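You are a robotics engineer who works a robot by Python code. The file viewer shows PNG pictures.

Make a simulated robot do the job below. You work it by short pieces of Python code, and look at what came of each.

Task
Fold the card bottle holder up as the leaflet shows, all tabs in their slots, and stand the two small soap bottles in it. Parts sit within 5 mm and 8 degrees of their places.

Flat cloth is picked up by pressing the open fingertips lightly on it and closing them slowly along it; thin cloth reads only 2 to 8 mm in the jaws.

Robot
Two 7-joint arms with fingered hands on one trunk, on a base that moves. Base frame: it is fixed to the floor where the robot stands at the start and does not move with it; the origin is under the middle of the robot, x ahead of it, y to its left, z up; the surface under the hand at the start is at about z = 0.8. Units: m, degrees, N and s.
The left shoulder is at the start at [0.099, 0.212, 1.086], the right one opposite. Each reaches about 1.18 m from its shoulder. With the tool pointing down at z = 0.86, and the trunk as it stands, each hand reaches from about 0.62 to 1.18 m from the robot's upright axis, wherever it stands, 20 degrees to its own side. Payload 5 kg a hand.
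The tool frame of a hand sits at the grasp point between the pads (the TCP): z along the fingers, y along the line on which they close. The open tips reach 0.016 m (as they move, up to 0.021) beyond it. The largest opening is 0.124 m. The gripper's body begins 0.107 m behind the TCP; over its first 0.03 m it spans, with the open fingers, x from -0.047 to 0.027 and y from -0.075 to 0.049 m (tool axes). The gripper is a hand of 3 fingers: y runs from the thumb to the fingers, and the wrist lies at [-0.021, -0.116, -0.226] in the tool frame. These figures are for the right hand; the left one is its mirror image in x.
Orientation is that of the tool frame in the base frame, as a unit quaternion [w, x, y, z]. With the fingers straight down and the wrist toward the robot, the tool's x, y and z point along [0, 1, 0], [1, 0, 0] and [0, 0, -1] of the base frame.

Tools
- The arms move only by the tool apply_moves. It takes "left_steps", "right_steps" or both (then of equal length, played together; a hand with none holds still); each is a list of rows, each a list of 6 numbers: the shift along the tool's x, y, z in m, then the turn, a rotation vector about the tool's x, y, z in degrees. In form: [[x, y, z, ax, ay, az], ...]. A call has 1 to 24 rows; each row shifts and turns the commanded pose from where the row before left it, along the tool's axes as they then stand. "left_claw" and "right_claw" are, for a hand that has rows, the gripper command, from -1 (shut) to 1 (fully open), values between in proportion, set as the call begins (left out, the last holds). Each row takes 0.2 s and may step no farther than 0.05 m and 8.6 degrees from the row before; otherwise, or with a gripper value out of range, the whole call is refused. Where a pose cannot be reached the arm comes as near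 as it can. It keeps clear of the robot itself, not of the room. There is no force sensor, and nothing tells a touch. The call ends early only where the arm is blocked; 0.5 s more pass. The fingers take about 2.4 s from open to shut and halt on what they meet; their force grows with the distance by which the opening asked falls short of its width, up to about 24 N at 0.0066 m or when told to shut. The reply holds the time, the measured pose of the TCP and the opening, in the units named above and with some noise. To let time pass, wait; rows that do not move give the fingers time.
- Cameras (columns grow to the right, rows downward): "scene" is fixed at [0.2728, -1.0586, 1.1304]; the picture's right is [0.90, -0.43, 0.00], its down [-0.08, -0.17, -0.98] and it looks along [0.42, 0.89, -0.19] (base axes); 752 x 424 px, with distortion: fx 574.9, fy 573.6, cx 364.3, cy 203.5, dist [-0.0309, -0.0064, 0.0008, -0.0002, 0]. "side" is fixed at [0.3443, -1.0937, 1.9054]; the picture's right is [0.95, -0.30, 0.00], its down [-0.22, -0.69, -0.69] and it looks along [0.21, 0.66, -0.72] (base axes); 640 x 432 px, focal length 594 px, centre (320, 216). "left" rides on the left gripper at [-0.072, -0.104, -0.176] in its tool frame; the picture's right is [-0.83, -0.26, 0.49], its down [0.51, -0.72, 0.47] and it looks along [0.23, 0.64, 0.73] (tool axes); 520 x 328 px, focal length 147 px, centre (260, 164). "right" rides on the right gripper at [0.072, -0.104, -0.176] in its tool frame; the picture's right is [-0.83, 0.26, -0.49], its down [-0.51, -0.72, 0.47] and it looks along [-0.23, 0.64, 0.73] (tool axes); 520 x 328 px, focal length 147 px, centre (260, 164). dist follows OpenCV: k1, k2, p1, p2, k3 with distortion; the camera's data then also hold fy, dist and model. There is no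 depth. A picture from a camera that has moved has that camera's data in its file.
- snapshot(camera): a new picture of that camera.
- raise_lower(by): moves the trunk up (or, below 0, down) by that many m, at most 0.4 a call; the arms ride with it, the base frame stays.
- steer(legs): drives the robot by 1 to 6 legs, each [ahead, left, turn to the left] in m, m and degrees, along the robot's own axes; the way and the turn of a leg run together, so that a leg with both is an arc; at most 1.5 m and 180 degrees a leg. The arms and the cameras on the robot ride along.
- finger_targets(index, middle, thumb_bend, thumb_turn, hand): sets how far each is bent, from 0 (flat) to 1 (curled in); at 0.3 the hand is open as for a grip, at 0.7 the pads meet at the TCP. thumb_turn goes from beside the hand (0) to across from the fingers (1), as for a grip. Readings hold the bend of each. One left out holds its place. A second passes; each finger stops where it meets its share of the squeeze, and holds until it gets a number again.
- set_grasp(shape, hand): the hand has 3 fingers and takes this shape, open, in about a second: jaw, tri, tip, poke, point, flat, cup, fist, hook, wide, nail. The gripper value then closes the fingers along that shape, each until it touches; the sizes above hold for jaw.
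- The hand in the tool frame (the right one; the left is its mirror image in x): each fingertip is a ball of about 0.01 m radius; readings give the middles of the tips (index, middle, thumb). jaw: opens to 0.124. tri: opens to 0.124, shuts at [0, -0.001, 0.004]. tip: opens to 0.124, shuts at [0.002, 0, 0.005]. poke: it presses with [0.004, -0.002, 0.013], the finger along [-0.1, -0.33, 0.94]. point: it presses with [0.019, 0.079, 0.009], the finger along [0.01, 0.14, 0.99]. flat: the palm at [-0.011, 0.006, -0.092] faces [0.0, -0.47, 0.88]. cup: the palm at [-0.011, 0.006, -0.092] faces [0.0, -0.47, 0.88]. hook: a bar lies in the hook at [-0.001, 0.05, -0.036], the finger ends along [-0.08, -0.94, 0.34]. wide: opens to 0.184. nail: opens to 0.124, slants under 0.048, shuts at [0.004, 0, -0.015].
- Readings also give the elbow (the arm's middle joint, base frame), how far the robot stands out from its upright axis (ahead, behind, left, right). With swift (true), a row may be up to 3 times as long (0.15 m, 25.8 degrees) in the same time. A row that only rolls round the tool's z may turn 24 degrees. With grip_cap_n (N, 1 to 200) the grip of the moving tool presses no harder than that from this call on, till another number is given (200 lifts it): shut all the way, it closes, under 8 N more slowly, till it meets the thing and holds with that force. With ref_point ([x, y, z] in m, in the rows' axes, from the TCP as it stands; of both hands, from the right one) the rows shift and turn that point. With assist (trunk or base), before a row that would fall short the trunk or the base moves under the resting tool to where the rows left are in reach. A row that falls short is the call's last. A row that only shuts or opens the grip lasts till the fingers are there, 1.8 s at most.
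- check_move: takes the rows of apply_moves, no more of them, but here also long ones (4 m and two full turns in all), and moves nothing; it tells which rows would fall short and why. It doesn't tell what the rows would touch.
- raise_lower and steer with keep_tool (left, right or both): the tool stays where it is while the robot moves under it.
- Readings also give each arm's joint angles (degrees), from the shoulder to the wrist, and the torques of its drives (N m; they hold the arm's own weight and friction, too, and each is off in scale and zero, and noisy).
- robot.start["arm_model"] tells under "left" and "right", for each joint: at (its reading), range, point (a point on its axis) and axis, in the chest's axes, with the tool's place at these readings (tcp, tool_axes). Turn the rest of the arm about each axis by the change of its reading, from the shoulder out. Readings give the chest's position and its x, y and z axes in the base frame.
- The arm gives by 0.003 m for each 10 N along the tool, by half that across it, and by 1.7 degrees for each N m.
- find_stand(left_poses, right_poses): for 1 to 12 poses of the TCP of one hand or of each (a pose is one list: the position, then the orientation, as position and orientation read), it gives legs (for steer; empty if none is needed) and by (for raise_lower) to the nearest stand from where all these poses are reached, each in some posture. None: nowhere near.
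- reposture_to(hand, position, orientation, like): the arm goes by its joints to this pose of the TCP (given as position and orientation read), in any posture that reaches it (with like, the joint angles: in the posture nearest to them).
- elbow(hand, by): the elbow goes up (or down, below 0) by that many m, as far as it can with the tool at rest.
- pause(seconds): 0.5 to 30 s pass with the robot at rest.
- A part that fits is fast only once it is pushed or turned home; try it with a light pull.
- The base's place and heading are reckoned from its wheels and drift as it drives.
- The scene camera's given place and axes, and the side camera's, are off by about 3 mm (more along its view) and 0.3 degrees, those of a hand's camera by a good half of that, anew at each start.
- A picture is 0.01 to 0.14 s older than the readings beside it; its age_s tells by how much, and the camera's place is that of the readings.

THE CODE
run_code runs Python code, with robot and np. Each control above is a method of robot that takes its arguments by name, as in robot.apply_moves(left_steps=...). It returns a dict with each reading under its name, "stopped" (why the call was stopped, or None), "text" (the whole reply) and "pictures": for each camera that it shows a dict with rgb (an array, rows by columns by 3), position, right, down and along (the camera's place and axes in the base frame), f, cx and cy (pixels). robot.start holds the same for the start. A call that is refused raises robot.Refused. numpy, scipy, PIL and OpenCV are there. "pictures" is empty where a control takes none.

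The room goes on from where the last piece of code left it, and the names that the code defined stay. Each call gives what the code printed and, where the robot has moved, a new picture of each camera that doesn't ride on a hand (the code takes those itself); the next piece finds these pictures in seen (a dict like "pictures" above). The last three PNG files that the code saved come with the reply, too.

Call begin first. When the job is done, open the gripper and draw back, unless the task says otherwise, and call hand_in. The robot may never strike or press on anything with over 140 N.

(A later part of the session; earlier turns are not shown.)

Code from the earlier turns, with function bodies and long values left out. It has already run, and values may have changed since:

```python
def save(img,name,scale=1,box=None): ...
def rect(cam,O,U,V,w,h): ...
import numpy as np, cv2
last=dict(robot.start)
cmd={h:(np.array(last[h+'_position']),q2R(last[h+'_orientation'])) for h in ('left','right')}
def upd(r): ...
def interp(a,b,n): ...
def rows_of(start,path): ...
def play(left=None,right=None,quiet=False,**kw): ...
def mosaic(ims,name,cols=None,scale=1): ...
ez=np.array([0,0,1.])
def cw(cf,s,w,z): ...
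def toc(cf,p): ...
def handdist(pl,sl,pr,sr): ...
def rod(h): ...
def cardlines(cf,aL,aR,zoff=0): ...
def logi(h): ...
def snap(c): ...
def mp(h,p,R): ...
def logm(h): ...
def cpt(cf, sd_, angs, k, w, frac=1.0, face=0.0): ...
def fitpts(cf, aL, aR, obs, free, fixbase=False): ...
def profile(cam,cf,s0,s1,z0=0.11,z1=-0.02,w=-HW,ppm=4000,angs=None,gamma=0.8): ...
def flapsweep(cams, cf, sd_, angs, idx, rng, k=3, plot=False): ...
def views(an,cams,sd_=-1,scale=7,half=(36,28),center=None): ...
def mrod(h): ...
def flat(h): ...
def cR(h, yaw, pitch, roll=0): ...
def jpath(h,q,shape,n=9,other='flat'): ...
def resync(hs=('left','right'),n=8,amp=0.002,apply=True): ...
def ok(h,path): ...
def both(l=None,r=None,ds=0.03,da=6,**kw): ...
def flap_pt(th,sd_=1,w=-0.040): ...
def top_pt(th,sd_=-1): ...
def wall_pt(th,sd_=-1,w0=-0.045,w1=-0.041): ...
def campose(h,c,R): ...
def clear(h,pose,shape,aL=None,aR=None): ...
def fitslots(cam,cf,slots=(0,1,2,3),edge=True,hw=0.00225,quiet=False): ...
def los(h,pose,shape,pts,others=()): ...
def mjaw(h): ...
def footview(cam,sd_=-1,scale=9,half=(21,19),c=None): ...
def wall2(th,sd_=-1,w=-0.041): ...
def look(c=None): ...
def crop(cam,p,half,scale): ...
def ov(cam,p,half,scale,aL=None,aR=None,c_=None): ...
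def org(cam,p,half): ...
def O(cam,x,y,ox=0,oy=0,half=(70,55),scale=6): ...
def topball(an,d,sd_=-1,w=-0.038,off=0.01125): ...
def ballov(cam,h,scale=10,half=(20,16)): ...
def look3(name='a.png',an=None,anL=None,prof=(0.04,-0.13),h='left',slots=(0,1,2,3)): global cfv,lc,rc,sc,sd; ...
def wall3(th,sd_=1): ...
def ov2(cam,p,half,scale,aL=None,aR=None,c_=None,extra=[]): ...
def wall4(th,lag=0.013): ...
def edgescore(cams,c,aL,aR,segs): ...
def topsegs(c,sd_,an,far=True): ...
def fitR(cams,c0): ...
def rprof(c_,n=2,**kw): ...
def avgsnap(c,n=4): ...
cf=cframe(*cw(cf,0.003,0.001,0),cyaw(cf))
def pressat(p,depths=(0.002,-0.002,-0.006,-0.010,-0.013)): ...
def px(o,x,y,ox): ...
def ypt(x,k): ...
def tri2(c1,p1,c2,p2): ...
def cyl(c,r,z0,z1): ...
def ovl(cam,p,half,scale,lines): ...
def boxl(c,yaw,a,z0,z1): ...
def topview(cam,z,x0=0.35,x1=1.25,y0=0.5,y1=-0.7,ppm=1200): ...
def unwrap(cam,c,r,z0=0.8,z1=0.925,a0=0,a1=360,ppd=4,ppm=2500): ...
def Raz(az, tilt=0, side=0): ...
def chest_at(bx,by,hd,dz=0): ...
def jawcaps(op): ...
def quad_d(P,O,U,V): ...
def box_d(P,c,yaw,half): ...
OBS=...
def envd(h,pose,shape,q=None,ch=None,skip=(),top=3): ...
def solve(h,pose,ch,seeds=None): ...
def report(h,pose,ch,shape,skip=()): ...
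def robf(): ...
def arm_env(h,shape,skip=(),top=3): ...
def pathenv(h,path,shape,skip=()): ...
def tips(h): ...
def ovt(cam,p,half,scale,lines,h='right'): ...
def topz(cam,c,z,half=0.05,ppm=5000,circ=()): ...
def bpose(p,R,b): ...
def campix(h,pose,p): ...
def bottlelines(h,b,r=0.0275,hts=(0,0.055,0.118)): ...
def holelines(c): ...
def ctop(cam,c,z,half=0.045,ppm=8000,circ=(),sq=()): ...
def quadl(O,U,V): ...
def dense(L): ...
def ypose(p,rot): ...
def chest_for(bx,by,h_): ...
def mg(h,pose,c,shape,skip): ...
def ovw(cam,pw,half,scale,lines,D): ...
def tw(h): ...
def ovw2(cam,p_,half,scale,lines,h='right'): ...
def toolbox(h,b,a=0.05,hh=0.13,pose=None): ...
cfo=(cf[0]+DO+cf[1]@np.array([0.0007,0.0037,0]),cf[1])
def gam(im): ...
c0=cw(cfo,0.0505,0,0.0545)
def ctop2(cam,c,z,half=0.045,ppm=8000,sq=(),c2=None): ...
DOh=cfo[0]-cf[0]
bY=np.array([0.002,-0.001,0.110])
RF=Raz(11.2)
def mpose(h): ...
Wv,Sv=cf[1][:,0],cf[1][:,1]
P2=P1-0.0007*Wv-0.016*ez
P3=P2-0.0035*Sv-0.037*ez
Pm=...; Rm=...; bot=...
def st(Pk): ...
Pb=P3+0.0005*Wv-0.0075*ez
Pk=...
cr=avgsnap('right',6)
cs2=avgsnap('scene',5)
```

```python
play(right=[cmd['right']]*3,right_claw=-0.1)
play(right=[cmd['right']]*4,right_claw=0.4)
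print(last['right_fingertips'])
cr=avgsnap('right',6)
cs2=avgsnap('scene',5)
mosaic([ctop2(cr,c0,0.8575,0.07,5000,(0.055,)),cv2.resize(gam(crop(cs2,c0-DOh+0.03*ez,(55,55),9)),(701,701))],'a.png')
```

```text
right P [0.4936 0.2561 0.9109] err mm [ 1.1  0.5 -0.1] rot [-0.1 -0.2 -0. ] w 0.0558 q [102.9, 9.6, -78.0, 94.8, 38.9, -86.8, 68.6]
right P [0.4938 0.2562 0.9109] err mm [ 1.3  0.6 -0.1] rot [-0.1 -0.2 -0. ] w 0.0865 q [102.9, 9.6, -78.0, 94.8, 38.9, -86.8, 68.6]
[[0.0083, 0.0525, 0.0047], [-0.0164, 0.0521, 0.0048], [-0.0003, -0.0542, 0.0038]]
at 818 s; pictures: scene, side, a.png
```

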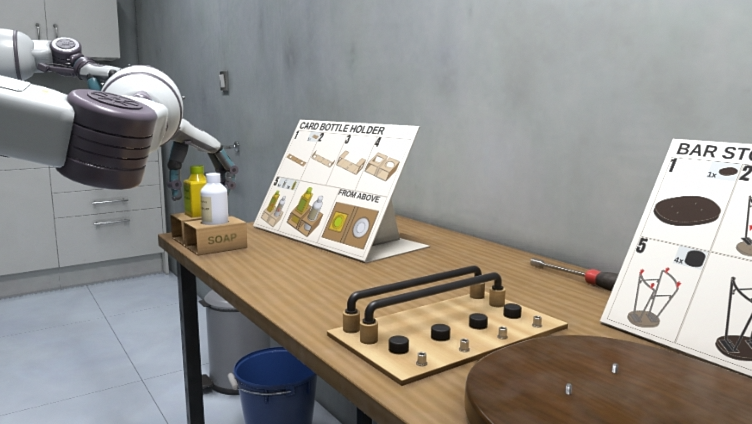

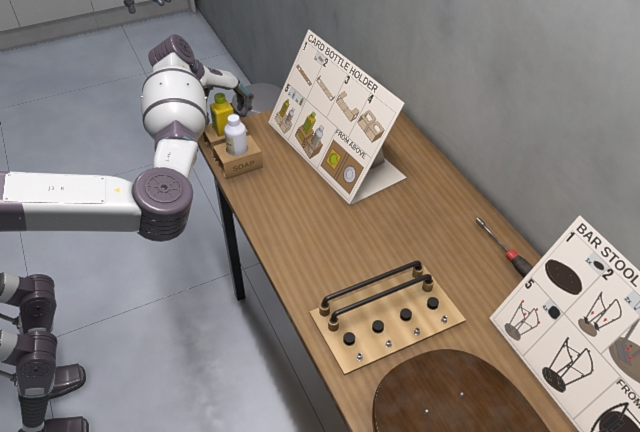

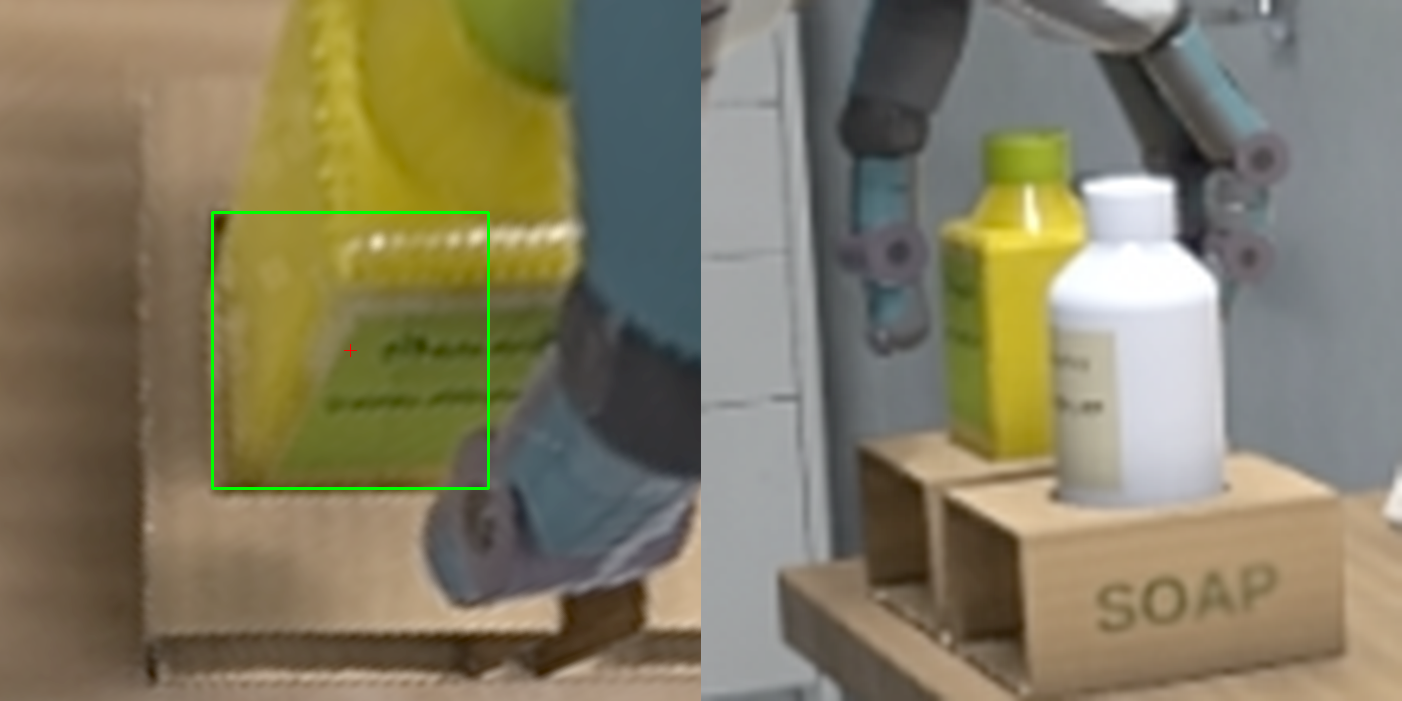

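```python
Pu=cmd['right'][0]+0.10*ez
path=interp(cmd['right'],(Pu,RF),7)
ok('right',path)
play(right=path)
Pv=Pu+0.02*ez-0.075*Sv+0.02*Wv
path=interp(cmd['right'],(Pv,Raz(11.2,3)),5)
print([(r_[0],r_[1]) for r_ in pathenv('right',path,'jaw90',skip=('yellow',))])
cr=avgsnap('right',6); save(cr['rgb'],'c.png',2)
cs2=avgsnap('scene',5); cd2=avgsnap('side',5)
mosaic([gam(crop(cs2,c0-DOh+0.03*ez,(55,55),7)),gam(crop(cd2,c0-DOh+0.02*ez,(55,55),7))],'a.png')
```

```text
right P [0.492  0.2573 1.0122] err mm [-0.5  1.7  1.2] rot [ 0.  -0.2 -0. ] w 0.0865 q [108.9, 8.5, -73.0, 95.3, 44.9, -92.7, 66.7]
[((60, 'white', 'm2'), 22), ((55, 'white', 'th2'), 23), ((51, 'white', 'th2'), 23), ((52, 'white', 'th2'), 24), ((54, 'white', 'th2'), 25)]
at 820 s; pictures: scene, side, c.png, a.png
```

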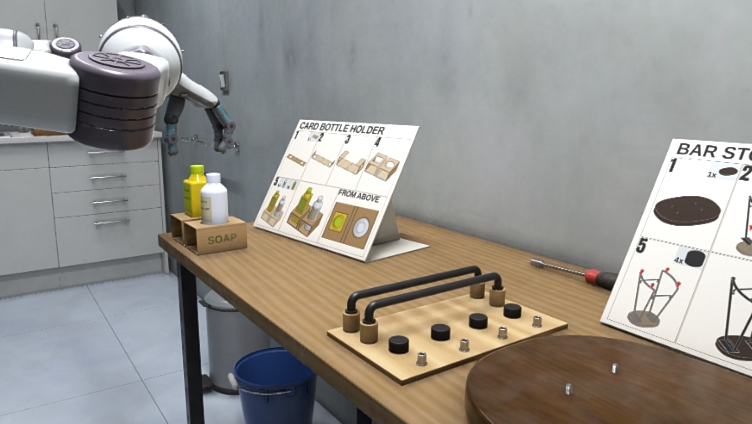

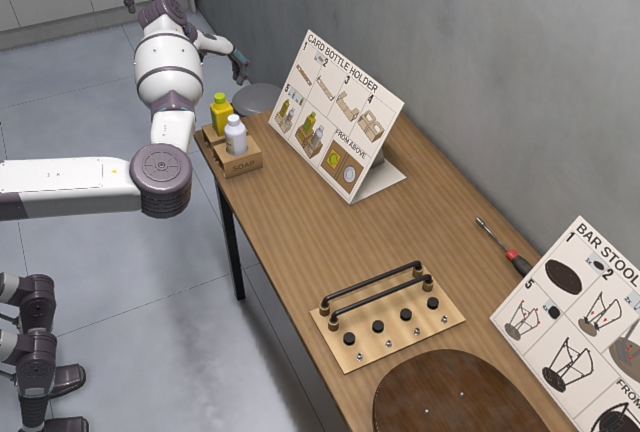

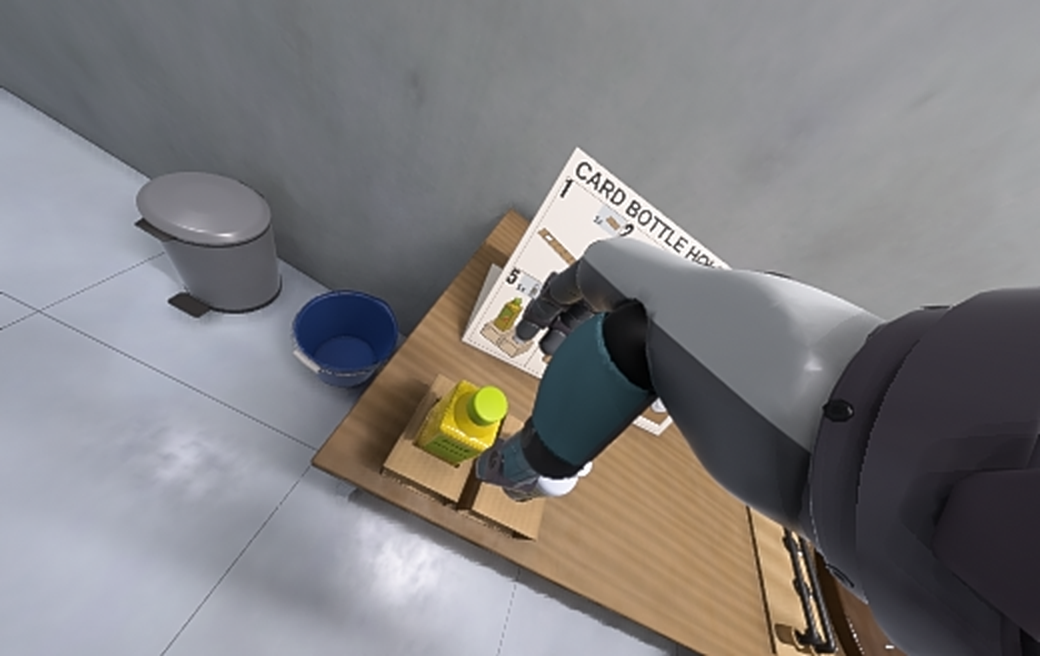

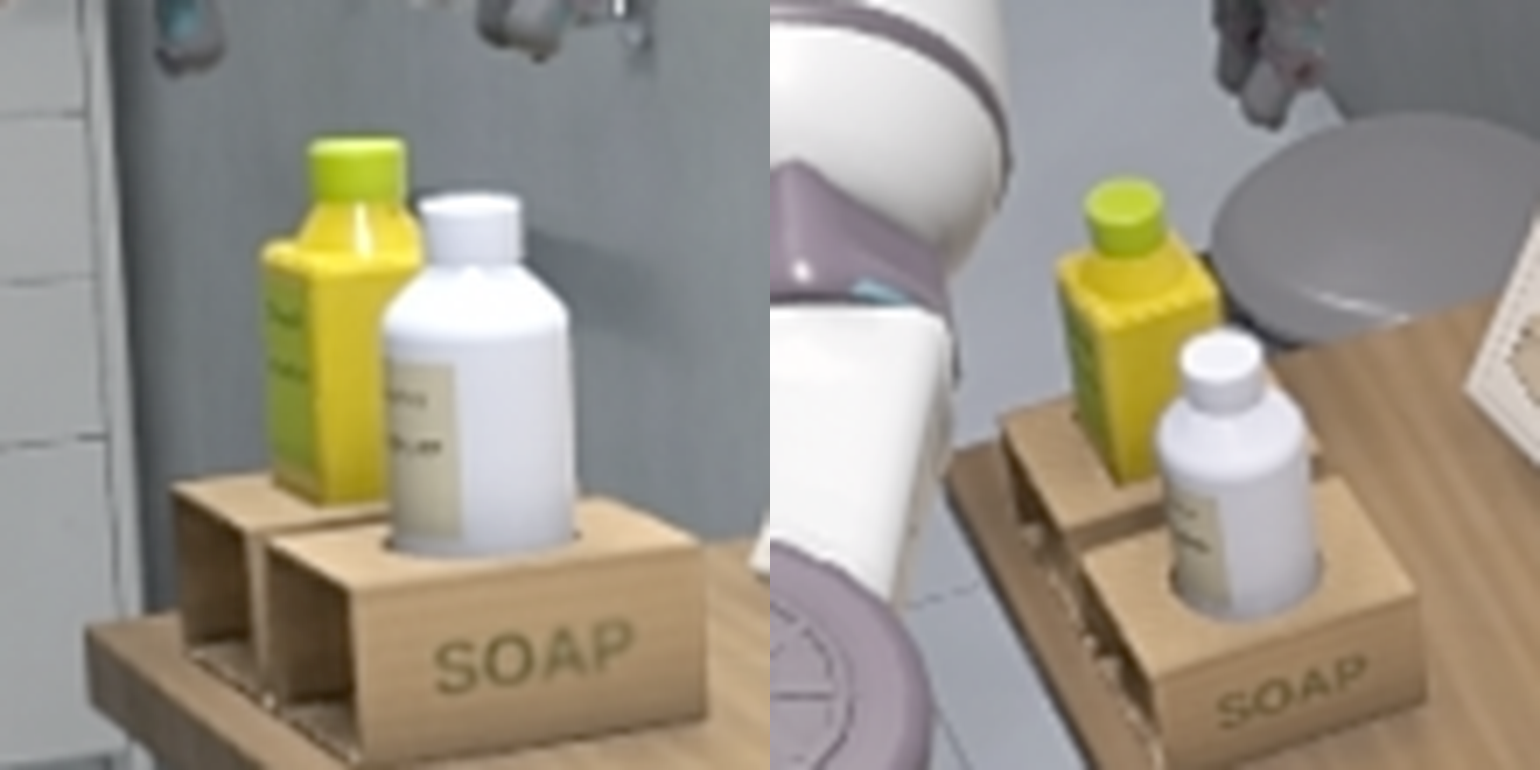

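```python
OBS_y=OBS['yellow']
V1=(Pu+0.03*ez-0.02*Sv-0.02*Wv,Raz(8,5))
V2=(cw(cfo,-0.12,-0.09,0.24),Raz(-5,15))
V3=campose('right',cw(cfo,0.0,-0.22,0.19),Raz(-20,25))
print(cf[1].T@(V3[0]-cfo[0]),campix('right',V3,cw(cfo,0,-0.055,0.03)))
path=interp(cmd['right'],V1,3)+interp(V1,V2,7)+interp(V2,V3,8)
print([(r_[0],r_[1],r_[2]) for r_ in pathenv('right',path,'jaw90',skip=('yellow',))])
print(robot.check_move(right_steps=rows_of(cmd['right'],path))['text'])
```

```text
[-0.1046 -0.1425  0.0744] [134.8778 173.5183]
[((67, 'white', 'm2'), 21, 0.0), ((70, 'white', 'm2'), 19, 0.0), ((76, 'white', 'm2'), 18, 0.0), ((71, 'white', 'm2'), 16, 0.0), ((72, 'white', 'm2'), 15, 0.0), ((74, 'white', 'm2'), 13, 0.0), ((76, 'white', 'm2'), 11, 0.0), ((78, 'white', 'i2'), 10, 0.0), ((83, 'white', 'i2'), 8, 0.0), ((93, 'white', 'i2'), 7, 0.0), ((79, 'white', 'i2'), 6, 0.0), ((68, 'white', 'i2'), 5, 0.0), ((60, 'white', 'i2'), 4, 0.0), ((58, 'white', 'i2'), 3, 0.0), ((61, 'white', 'i2'), 2, 0.0), ((66, 'white', 'i2'), 2, 0.0), ((68, 'white', 'i1'), 2, 0.0), ((63, 'holder', 'i2'), 2, 0.0)]
every row is in reach
right fingertips at the last pose, as now bent (base frame): [[0.466, 0.049, 0.896], [0.457, 0.026, 0.896], [0.371, 0.074, 0.851]]
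at 820 s; pictures: scene, side
```

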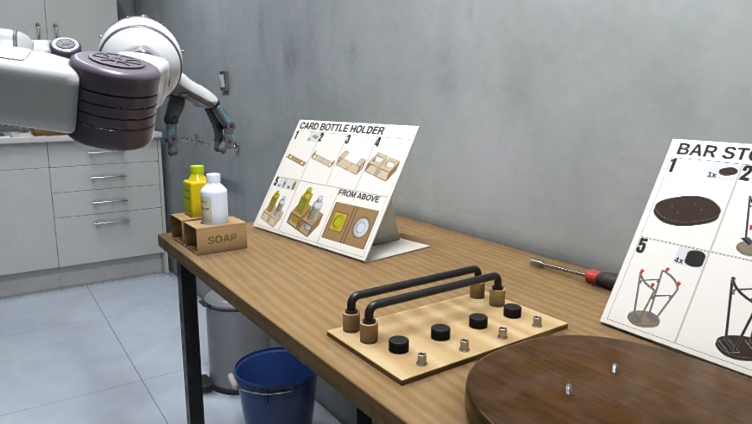

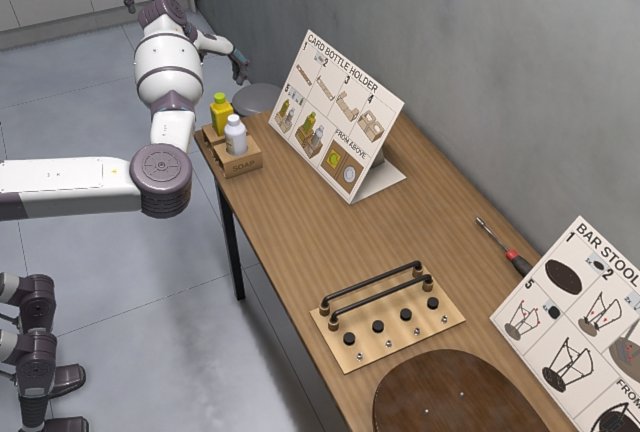

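```python
V1=(Pu+0.03*ez-0.02*Sv-0.01*Wv,Raz(11,5))
V2=(cw(cfo,-0.13,-0.02,0.25),Raz(15,12))
V3=(np.array([0.50,-0.25,1.08]),Raz(25,25))
path=interp(cmd['right'],V1,3)+interp(V1,V2,6)
pathb=interp(V2,V3,12)
print([(r_[0],r_[1],r_[2]) for r_ in pathenv('right',path+pathb,'jaw90',skip=('yellow',))])
ok('right',path+pathb)
play(right=path)
cr2=avgsnap('right',6); save(cr2['rgb'],'c.png',2)
play(right=pathb,right_claw=1)
```

```text
[((68, 'white', 'm2'), 22, 0.0), ((72, 'white', 'm2'), 21, 0.0), ((78, 'white', 'm2'), 21, 0.0), ((74, 'white', 'm2'), 22, 0.0), ((74, 'white', 'th2'), 23, 0.0), ((73, 'white', 'th2'), 25, 0.0), ((74, 'white', 'th2'), 26, 0.0), ((82, 'white', 'th2'), 28, 0.0), ((94, 'white', 'i2'), 28, 0.0), ((108, 'white', 'i2'), 26, 0.0), ((125, 'white', 'i2'), 25, 0.0), ((145, 'white', 'i2'), 23, 0.0), ((168, 'white', 'i2'), 22, 0.0), ((191, 'white', 'i2'), 22, 0.0), ((215, 'white', 'i2'), 21, 0.0), ((237, 'table', 'th2'), 21, 0.0), ((239, 'table', 'th2'), 21, 0.0), ((240, 'table', 'th2'), 22, 0.0), ((242, 'table', 'th2'), 22, 0.0), ((233, 'tray', 'th2'), 23, 0.0), ((220, 'tray', 'th2'), 25, 0.0)]
right P [0.4964 0.0843 1.0541] err mm [-1.2  3.5  1.1] rot [ 0.4 -0.2  0.4] w 0.0865 q [107.2, 31.8, -69.5, 115.5, 42.0, -83.9, 61.7]
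right P [ 0.4968 -0.2492  1.0799] err mm [-3.2  0.8 -0.1] rot [ 0.1 -0.3  0. ] w 0.1216 q [97.1, 74.8, -59.8, 119.2, 64.7, -41.4, 27.1]
at 825 s; pictures: scene, side, c.png
```

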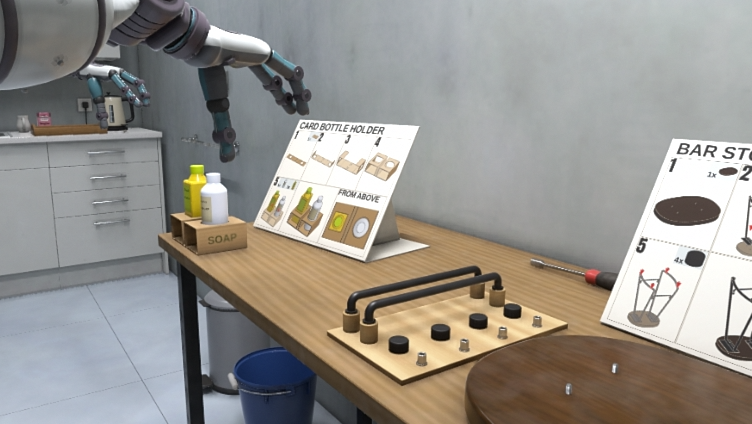

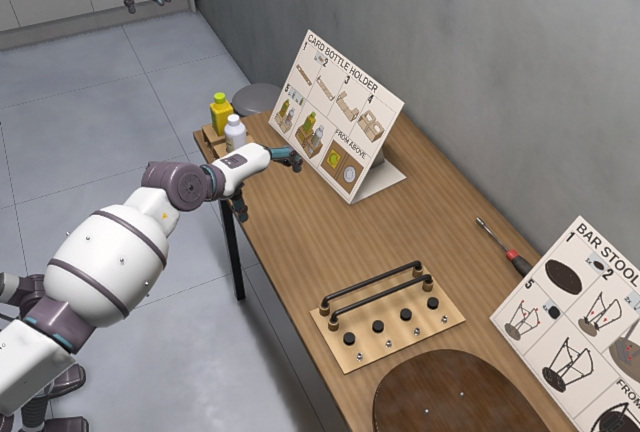

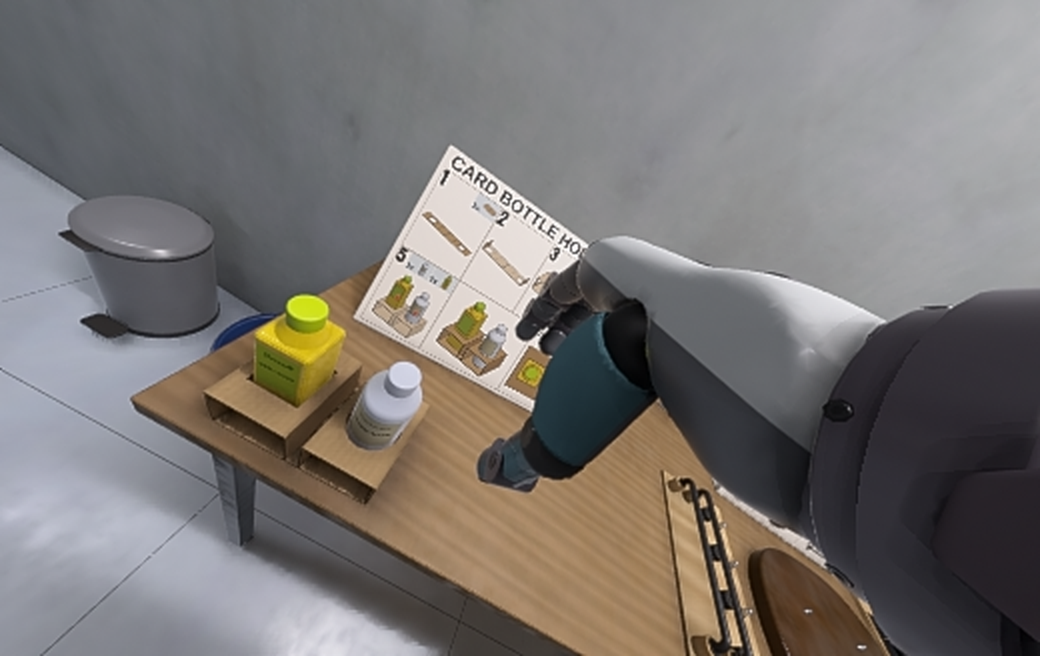

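```python
yc=cw(cfo,0.049,0,0)
def _yel(pts,yc=yc.copy()):
    pts=np.atleast_2d(pts); d=np.hypot(pts[:,0]-yc[0],pts[:,1]-yc[1])-0.036; dz=pts[:,2]-0.97
    return np.where((d>0)&(dz>0),np.hypot(d,dz),np.maximum(d,dz))
print(OBS['white'](np.array([[0.5,0.3,1.0],[0.5,0.2,1.0]])), _yel(np.array([[0.5,0.3,1.0],[0.5,0.2,1.0]])))
OBS['yellow']=_yel
res=[]
for az in (10,20,30,40):
  for t in (20,30,40):
    for (w_,z_) in ((-0.22,0.16),(-0.24,0.14),(-0.26,0.12),(-0.22,0.12)):
        ps=campose('left',cw(cfo,0.0,w_,z_),Raz(az,t))
        pth=interp(cmd['left'],ps,8)
        e=pathenv('left',pth,'jaw124')
        res.append((az,t,w_,z_,min(x[0][0] for x in e),e[-1][0],min(x[1] for x in e),max(x[2] for x in e),np.round(campix('left',ps,cw(cfo,-0.09,-0.055,0.03))).tolist(),np.round(campix('left',ps,cw(cfo,0.09,-0.055,0.03))).tolist()))
for r_ in res:
    if r_[4]>35: print(r_)
```

```text
[0.1167 0.0403] [0.0302 0.0392]
(30, 20, -0.22, 0.16, 43, (43, 'table', 'i2'), 6, 0.0, [469.0, 111.0], [286.0, 167.0])
(30, 30, -0.22, 0.16, 51, (51, 'yellow', 'i1'), 2, 0.126, [506.0, 138.0], [299.0, 190.0])
(30, 30, -0.24, 0.14, 53, (53, 'holder', 'i2'), 2, 0.121, [483.0, 109.0], [295.0, 172.0])
(30, 30, -0.26, 0.12, 45, (45, 'table', 'i2'), 2, 0.064, [464.0, 84.0], [291.0, 155.0])
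(30, 30, -0.22, 0.12, 45, (45, 'table', 'i2'), 2, 0.122, [505.0, 91.0], [286.0, 169.0])
(30, 40, -0.22, 0.16, 52, (52, 'table', 'th2'), 2, 0.047, [562.0, 169.0], [314.0, 215.0])
(30, 40, -0.24, 0.14, 57, (57, 'table', 'th2'), 2, 0.041, [524.0, 136.0], [309.0, 195.0])
(30, 40, -0.26, 0.12, 65, (65, 'holder', 'i2'), 2, 0.036, [493.0, 109.0], [305.0, 178.0])
(40, 20, -0.22, 0.16, 52, (52, 'table', 'i2'), 2, 0.16, [551.0, 104.0], [305.0, 155.0])
(40, 20, -0.24, 0.14, 37, (37, 'table', 'i2'), 2, 0.155, [539.0, 66.0], [302.0, 137.0])
(40, 30, -0.22, 0.16, 76, (76, 'table', 'th2'), 2, 0.157, [614.0, 131.0], [320.0, 179.0])
(40, 30, -0.24, 0.14, 75, (75, 'table', 'i2'), 2, 0.153, [585.0, 91.0], [316.0, 160.0])
(40, 30, -0.26, 0.12, 59, (59, 'table', 'i2'), 2, 0.148, [560.0, 56.0], [313.0, 142.0])
(40, 30, -0.22, 0.12, 58, (58, 'table', 'i2'), 2, 0.155, [629.0, 65.0], [307.0, 157.0])
(40, 40, -0.22, 0.16, 68, (68, 'table', 'th2'), 2, 0.097, [719.0, 165.0], [336.0, 205.0])
(40, 40, -0.24, 0.14, 77, (77, 'table', 'th2'), 2, 0.062, [657.0, 117.0], [332.0, 184.0])
(40, 40, -0.26, 0.12, 93, (93, 'table', 'th2'), 2, 0.059, [609.0, 81.0], [329.0, 165.0])
(40, 40, -0.22, 0.12, 54, (54, 'table', 'th2'), 2, 0.066, [711.0, 89.0], [322.0, 180.0])
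at 825 s; pictures: none, as the robot has not moved
```

```python
res=[]
for s_ in (0.03,0.06,0.09):
 for az in (0,10,20):
  for t in (15,25,35):
    for (w_,z_) in ((-0.22,0.16),(-0.25,0.15),(-0.20,0.13)):
        ps=campose('left',cw(cfo,s_,w_,z_),Raz(az,t))
        if envd('left',ps,'jaw124',None,None,(),1)[0][0]<35: continue
        pth=interp(cmd['left'],ps,8)
        e=pathenv('left',pth,'jaw124')
        res.append((s_,az,t,w_,z_,min(x[0][0] for x in e),e[-1][0],min(x[1] for x in e),max(x[2] for x in e),np.round(campix('left',ps,cw(cfo,-0.09,-0.055,0.03))).tolist(),np.round(campix('left',ps,cw(cfo,0.09,-0.055,0.03))).tolist()))
for r_ in res:
    if r_[5]>35 and r_[7]>3: print(r_)
```

```text
(0.03, 20, 25, -0.22, 0.16, 42, (42, 'yellow', 'i1'), 9, 0.0, [469.0, 116.0], [293.0, 184.0])
(0.06, 20, 25, -0.22, 0.16, 49, (49, 'table', 'th2'), 10, 0.0, [518.0, 97.0], [313.0, 176.0])
(0.09, 10, 25, -0.22, 0.16, 40, (40, 'table', 'th2'), 13, 0.0, [479.0, 93.0], [314.0, 177.0])
(0.09, 10, 25, -0.25, 0.15, 56, (56, 'table', 'i2'), 10, 0.0, [446.0, 84.0], [305.0, 161.0])
(0.09, 20, 15, -0.22, 0.16, 55, (55, 'table', 'i2'), 11, 0.0, [538.0, 49.0], [320.0, 143.0])
(0.09, 20, 15, -0.25, 0.15, 50, (50, 'table', 'i2'), 8, 0.0, [500.0, 35.0], [313.0, 126.0])
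(0.09, 20, 15, -0.2, 0.13, 45, (45, 'table', 'i2'), 15, 0.0, [606.0, -0.0], [316.0, 134.0])
(0.09, 20, 25, -0.2, 0.13, 44, (44, 'table', 'th2'), 14, 0.0, [652.0, 25.0], [331.0, 158.0])
at 825 s; pictures: none, as the robot has not moved
```

```python
ps=campose('left',cw(cfo,0.05,-0.235,0.165),Raz(17,24))
mid=(ps[0]+0.10*Sv+0.06*ez-0.02*Wv,Raz(0,25))
L0=cmd['left']
pth=interp(cmd['left'],mid,10)+interp(mid,ps,7)
e=pathenv('left',pth,'jaw124'); print([(x[0][0],x[1],x[2]) for x in e])
ok('left',pth)
play(left=pth)
cl=avgsnap('left',8); save(cl['rgb'],'c.png',3)
```

```text
[(279, 18, 0.0), (259, 21, 0.0), (240, 26, 0.0), (222, 27, 0.0), (205, 23, 0.0), (189, 19, 0.0), (174, 16, 0.0), (161, 13, 0.0), (149, 10, 0.0), (137, 8, 0.0), (125, 3, 0.0), (113, 2, 0.002), (101, 2, 0.016), (90, 2, 0.031), (78, 2, 0.045), (66, 2, 0.06), (52, 2, 0.074)]
left P [0.3951 0.3469 0.8509] err mm [-3.1 -0.4  1.4] rot [-0.2  0.   0.3] w 0.1208 q [88.1, 70.0, -85.2, 134.5, 2.7, -79.4, 95.8]
at 830 s; pictures: scene, side, c.png
```

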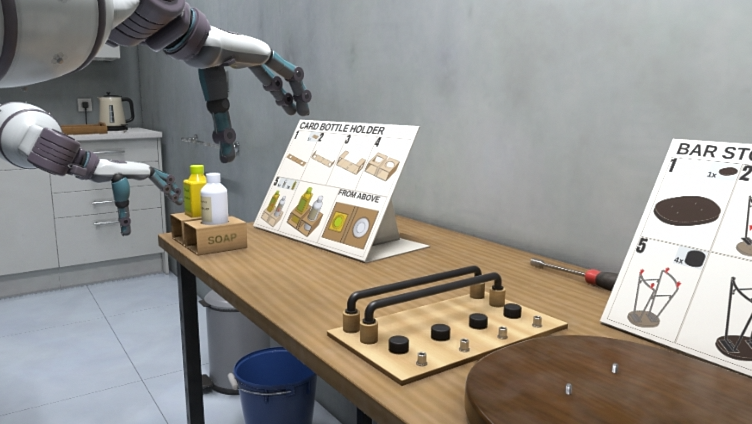

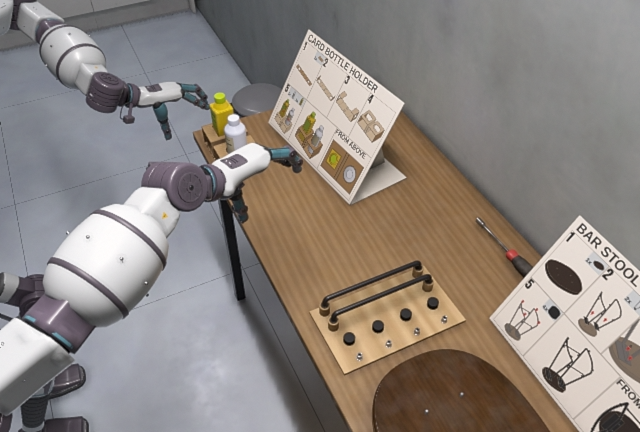

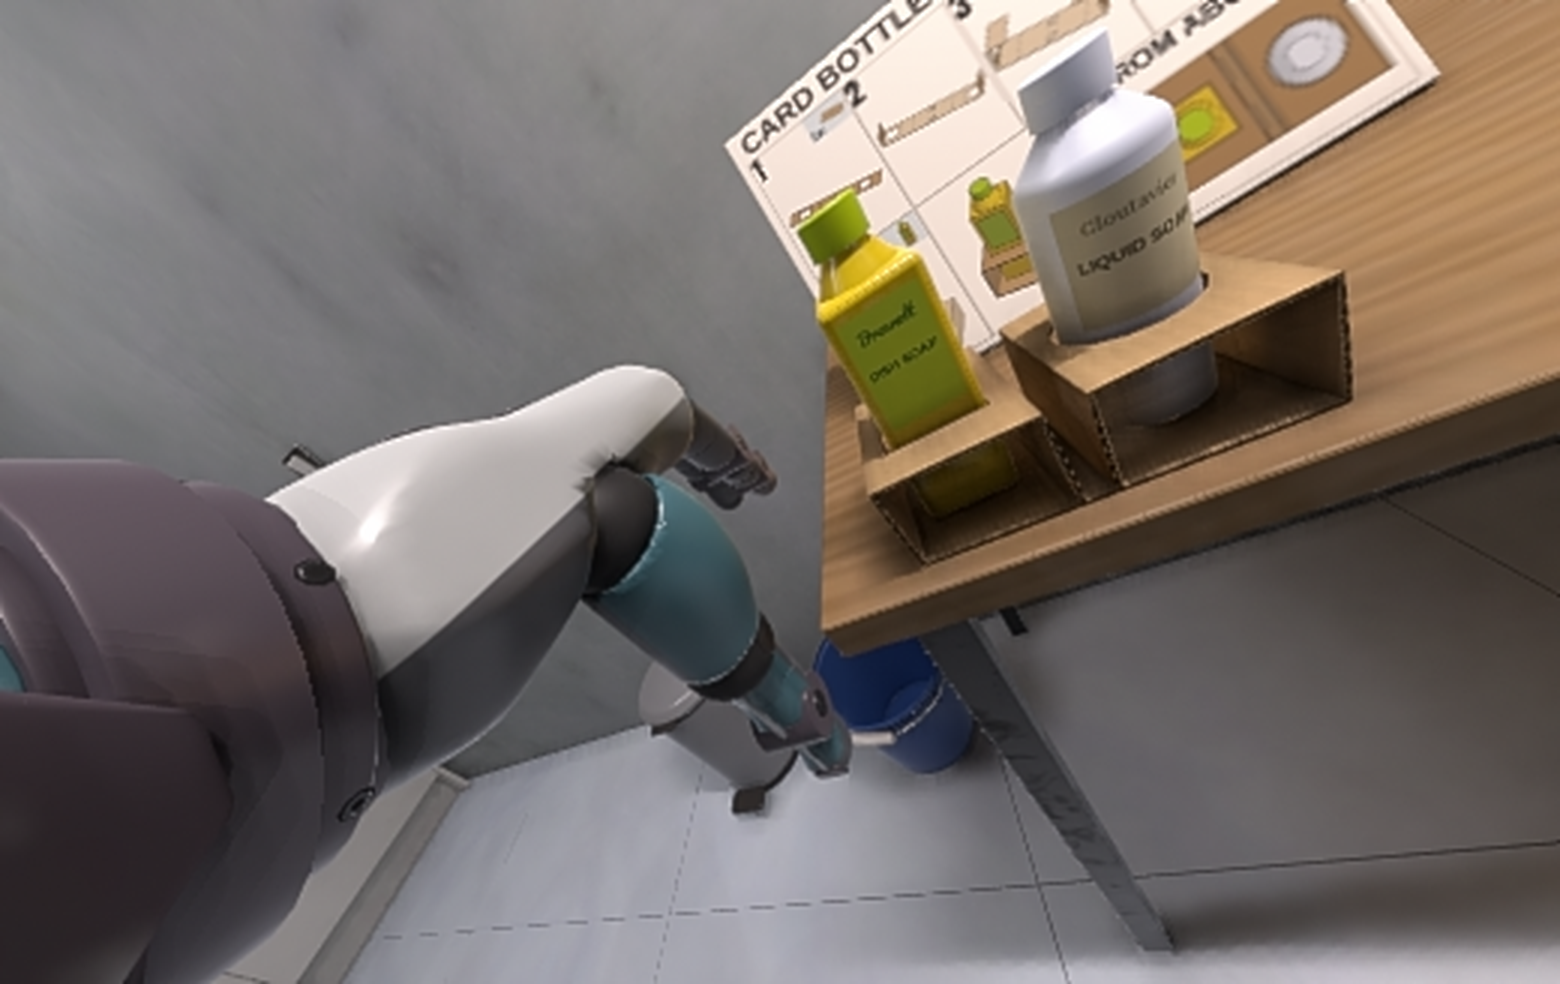

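```python
def front(cam,c,w,s0=0.11,s1=-0.11,z0=0.18,z1=-0.015,ppm=7000,g=0.6):
    O=cw(c,s0,w,z0)
    im=rect(cam,O,(s1-s0)*c[1][:,1],(z1-z0)*ez,int((s0-s1)*ppm)+1,int((z0-z1)*ppm)+1).copy()
    im=np.ascontiguousarray((255*(im/255.)**g).astype(np.uint8))
    for s in np.arange(-0.10,0.101,0.01):
        x=int((s0-s)*ppm); cv2.line(im,(x,im.shape[0]-14),(x,im.shape[0]),(0,255,255) if abs(s)>1e-6 else (255,0,0),1)
    return im
im=front(cl,cfo,-0.055,z0=0.075); save(im,'a.png')
im=front(cl,cfo,-0.0245); save(im,'b.png')
def floor_(cam,c,z,ppm=7000,g=0.45,w0=0.02,w1=-0.07):
    im=rect(cam,cw(c,0.11,w0,z),-0.22*c[1][:,1],(w1-w0)*c[1][:,0],int(0.22*ppm)+1,int((w0-w1)*ppm)+1).copy()
    return np.ascontiguousarray((255*(im/255.)**g).astype(np.uint8))
save(np.vstack([floor_(cl,cfo,0.0),floor_(cl,cfo,0.0545,g=0.8)]),'c.png')
```

```text
at 830 s; pictures: a.png, b.png, c.png
```

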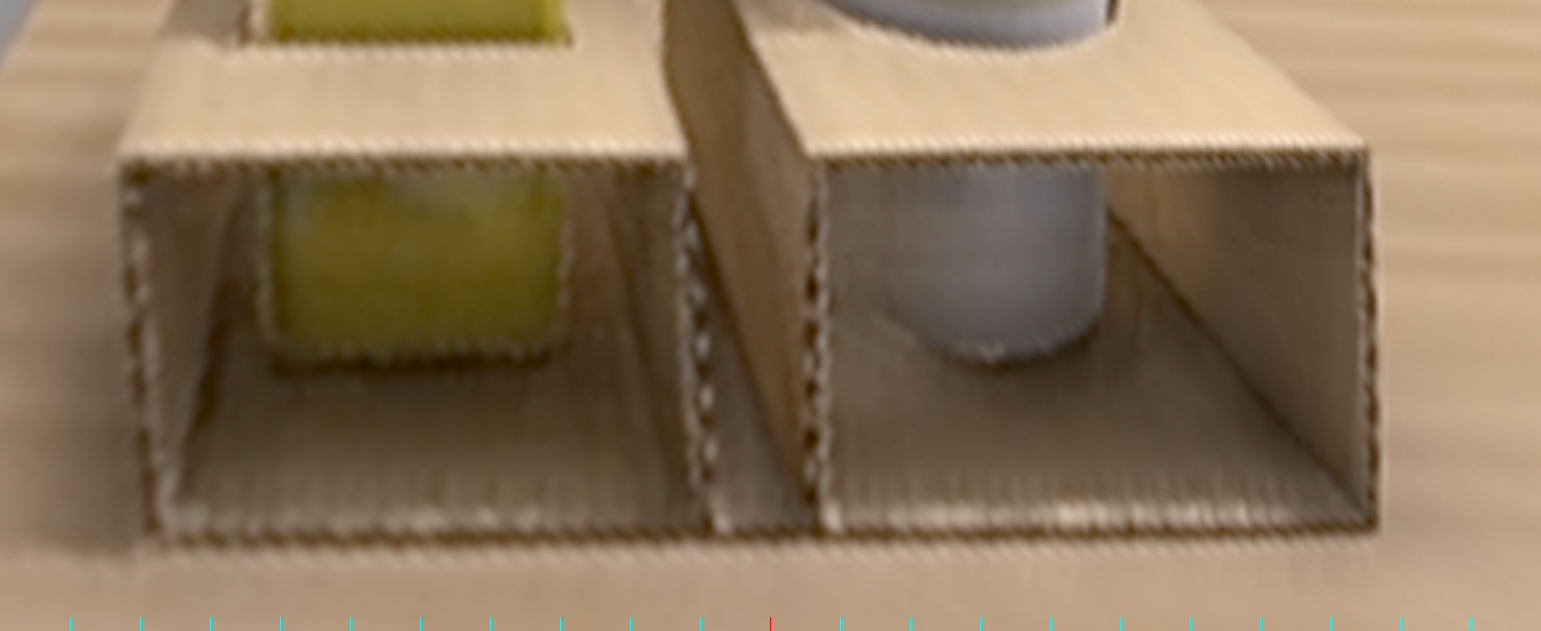

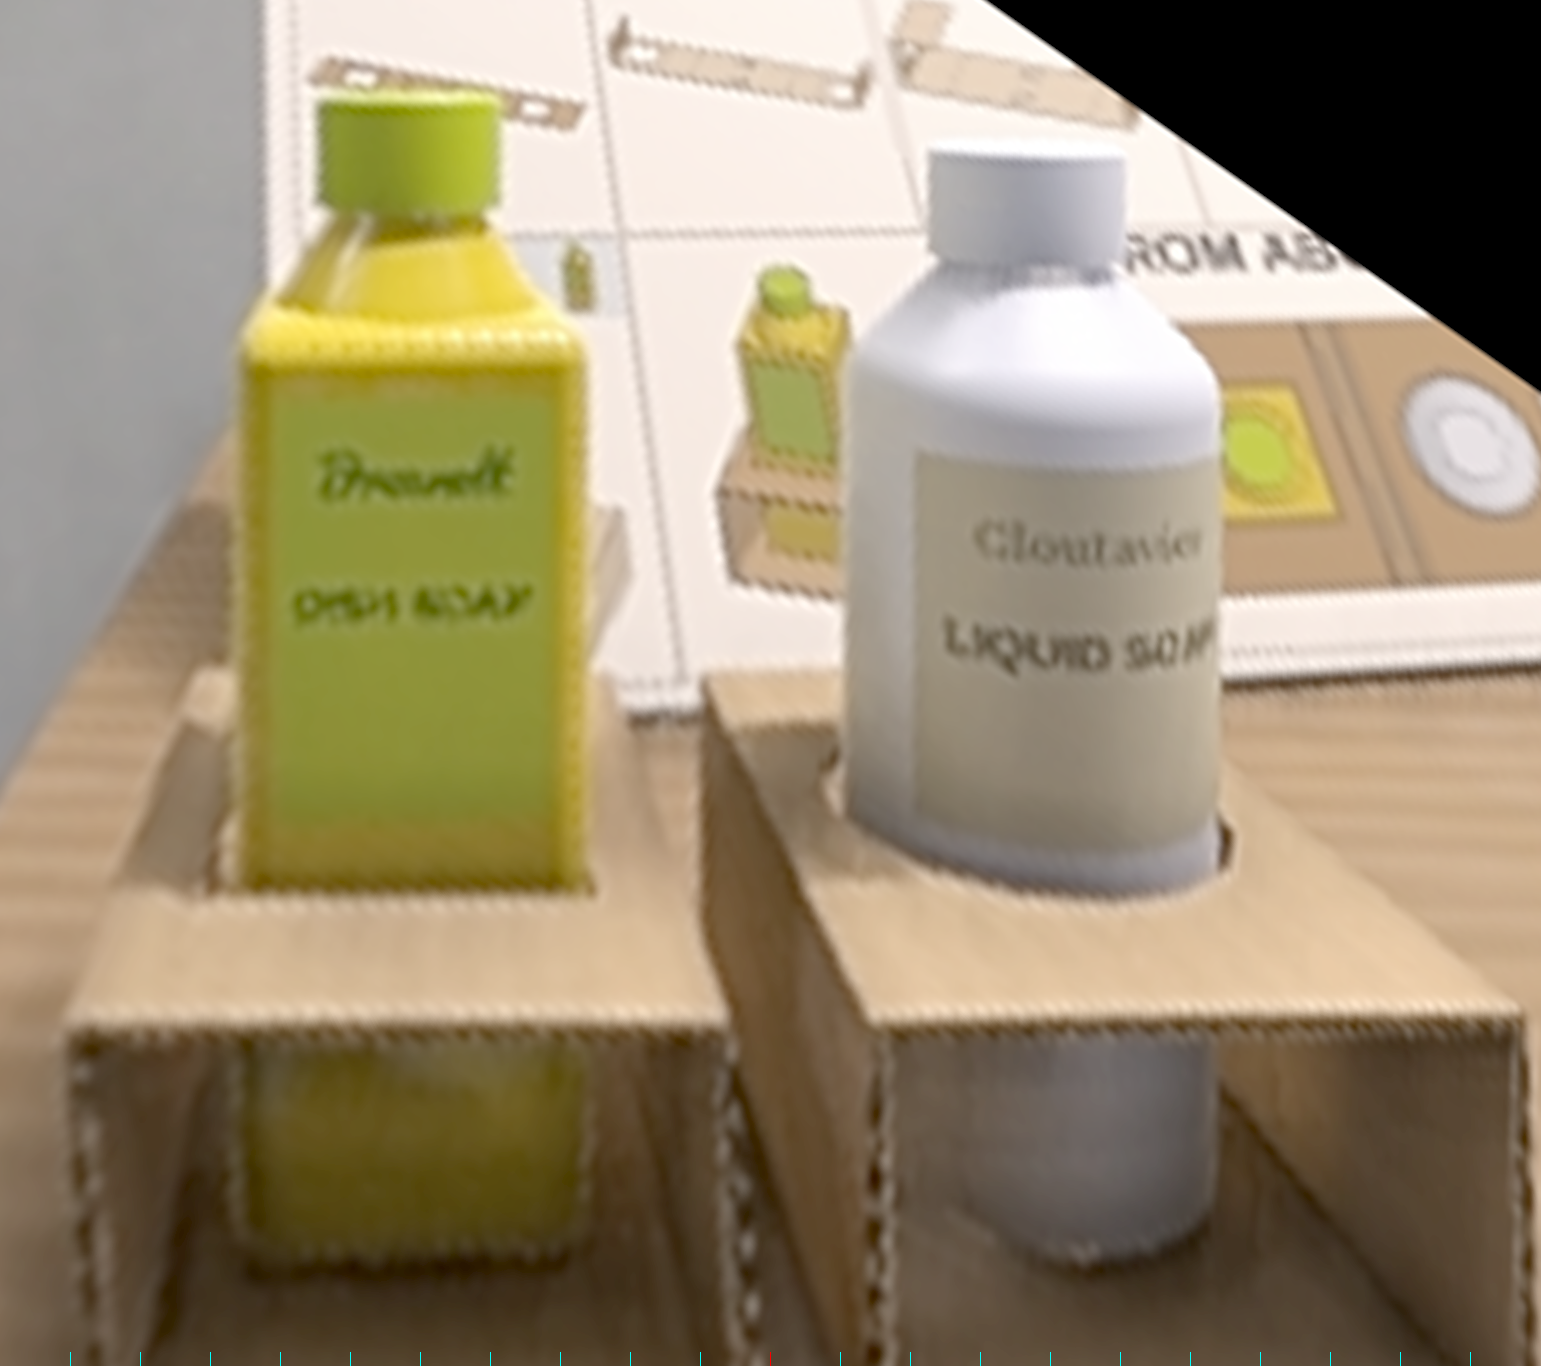

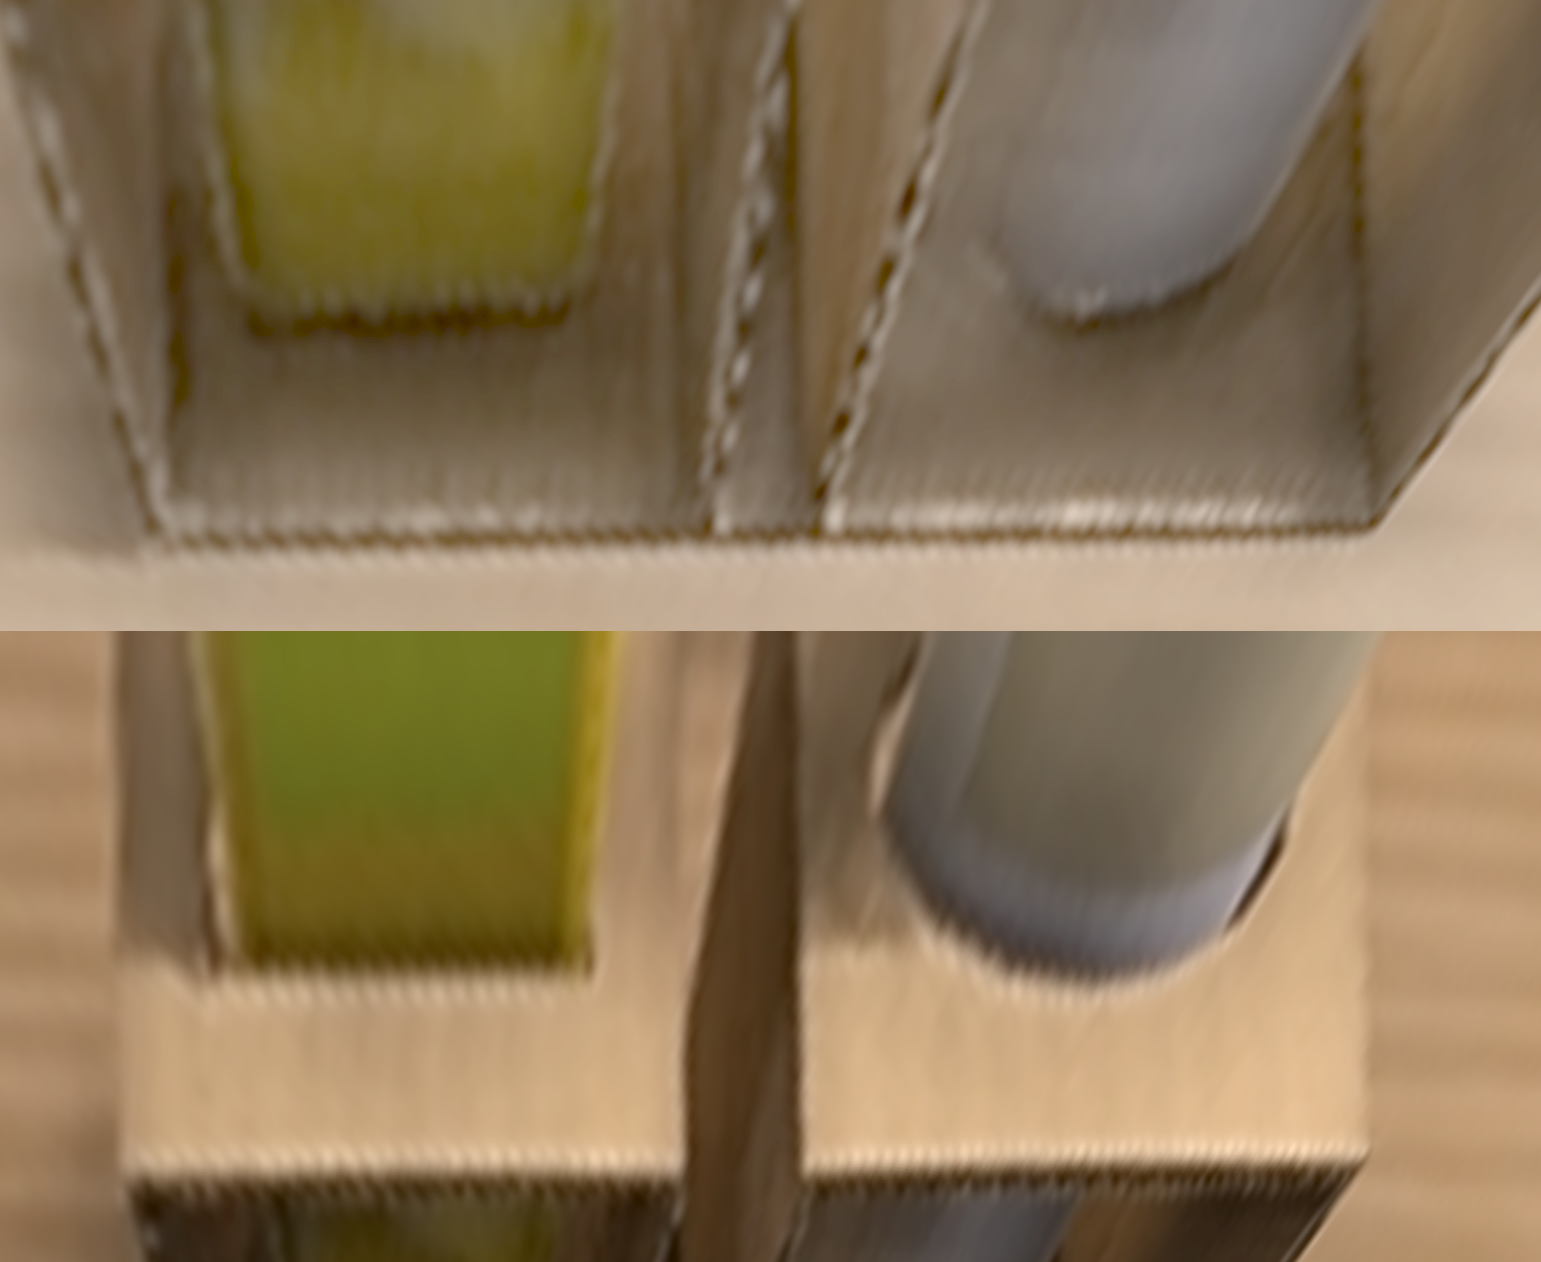

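```python
RG=Raz(11.1)
ycur=cw(cfo,0.0508,-0.0004,0)     # in the left camera's frame
# the right camera picture taken after the release gives the same in the right arm's frame
imA=ctop2(cr,cw(cfo,0.0505,0,0),0.803+0.165,0.04,8000); 
imA=ctop(cr,cw(cfo,0.0505,0,0),0.803+0.165,half=0.04,ppm=8000,circ=(0.014,))
imB=ctop2(cr,cw(cfo,0.0505,0,0),0.803+0.129,0.04,8000,(0.05,))
imC=ctop2(cr,cw(cfo,0.0505,0,0),0.8575,0.04,8000,(0.055,))
mosaic([imA,imB,imC],'a.png')
Gp=bpose(cw(cfo,0.0505,-0.0005,0),RG,np.array([-0.002,-0.002,0.110]))
print(handdist(cmd['left'],'jaw124',Gp,'jaw90'))
U=(Gp[0]+0.11*ez,RG)
V2=(cw(cfo,-0.13,-0.02,0.25),Raz(15,12))
V1=(U[0]+0.025*ez-0.02*Sv,Raz(11,5))
pa=interp(cmd['right'],V2,12); pb=interp(V2,V1,6)+interp(V1,U,3); pc=interp(U,Gp,6)
print([handdist(cmd['left'],'jaw124',x,'jaw90') for x in (pa+pb+pc)[::3]])
print([(x[0][0],x[0][1],x[1],x[2]) for x in pathenv('right',pa+pb+pc,'jaw90',skip=('yellow',))])
print(last['left_elbow'],last['right_elbow'])
```

```text
(62.9, 'palmB', 'th1')
[(467.4, 'cam', 'cam'), (389.3, 'cam', 'cam'), (318.7, 'cam', 'cam'), (260.8, 'cam', 'cam'), (210.3, 'cam', 'th2'), (154.4, 'palmB', 'th2'), (102.1, 'palmB', 'th2'), (75.1, 'palmB', 'th2'), (64.4, 'palmB', 'th2')]
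[(233, 'tray', 24, 0.0), (242, 'table', 22, 0.0), (240, 'table', 22, 0.0), (239, 'table', 21, 0.0), (237, 'table', 21, 0.0), (215, 'white', 21, 0.0), (191, 'white', 22, 0.0), (168, 'white', 22, 0.0), (145, 'white', 23, 0.0), (125, 'white', 25, 0.0), (108, 'white', 26, 0.0), (94, 'white', 28, 0.0), (82, 'white', 29, 0.0), (74, 'white', 27, 0.0), (74, 'white', 25, 0.0), (75, 'white', 24, 0.0), (77, 'white', 23, 0.0), (86, 'white', 22, 0.0), (84, 'white', 22, 0.0), (83, 'white', 22, 0.0), (80, 'white', 22, 0.0), (70, 'white', 23, 0.0), (63, 'white', 24, 0.0), (61, 'white', 25, 0.0), (61, 'white', 26, 0.0), (57, 'holder', 27, 0.0), (39, 'holder', 28, 0.0)]
[-0.0002, 0.6908, 1.1034] [-0.0182, -0.6236, 1.1602]
at 830 s; pictures: a.png
```

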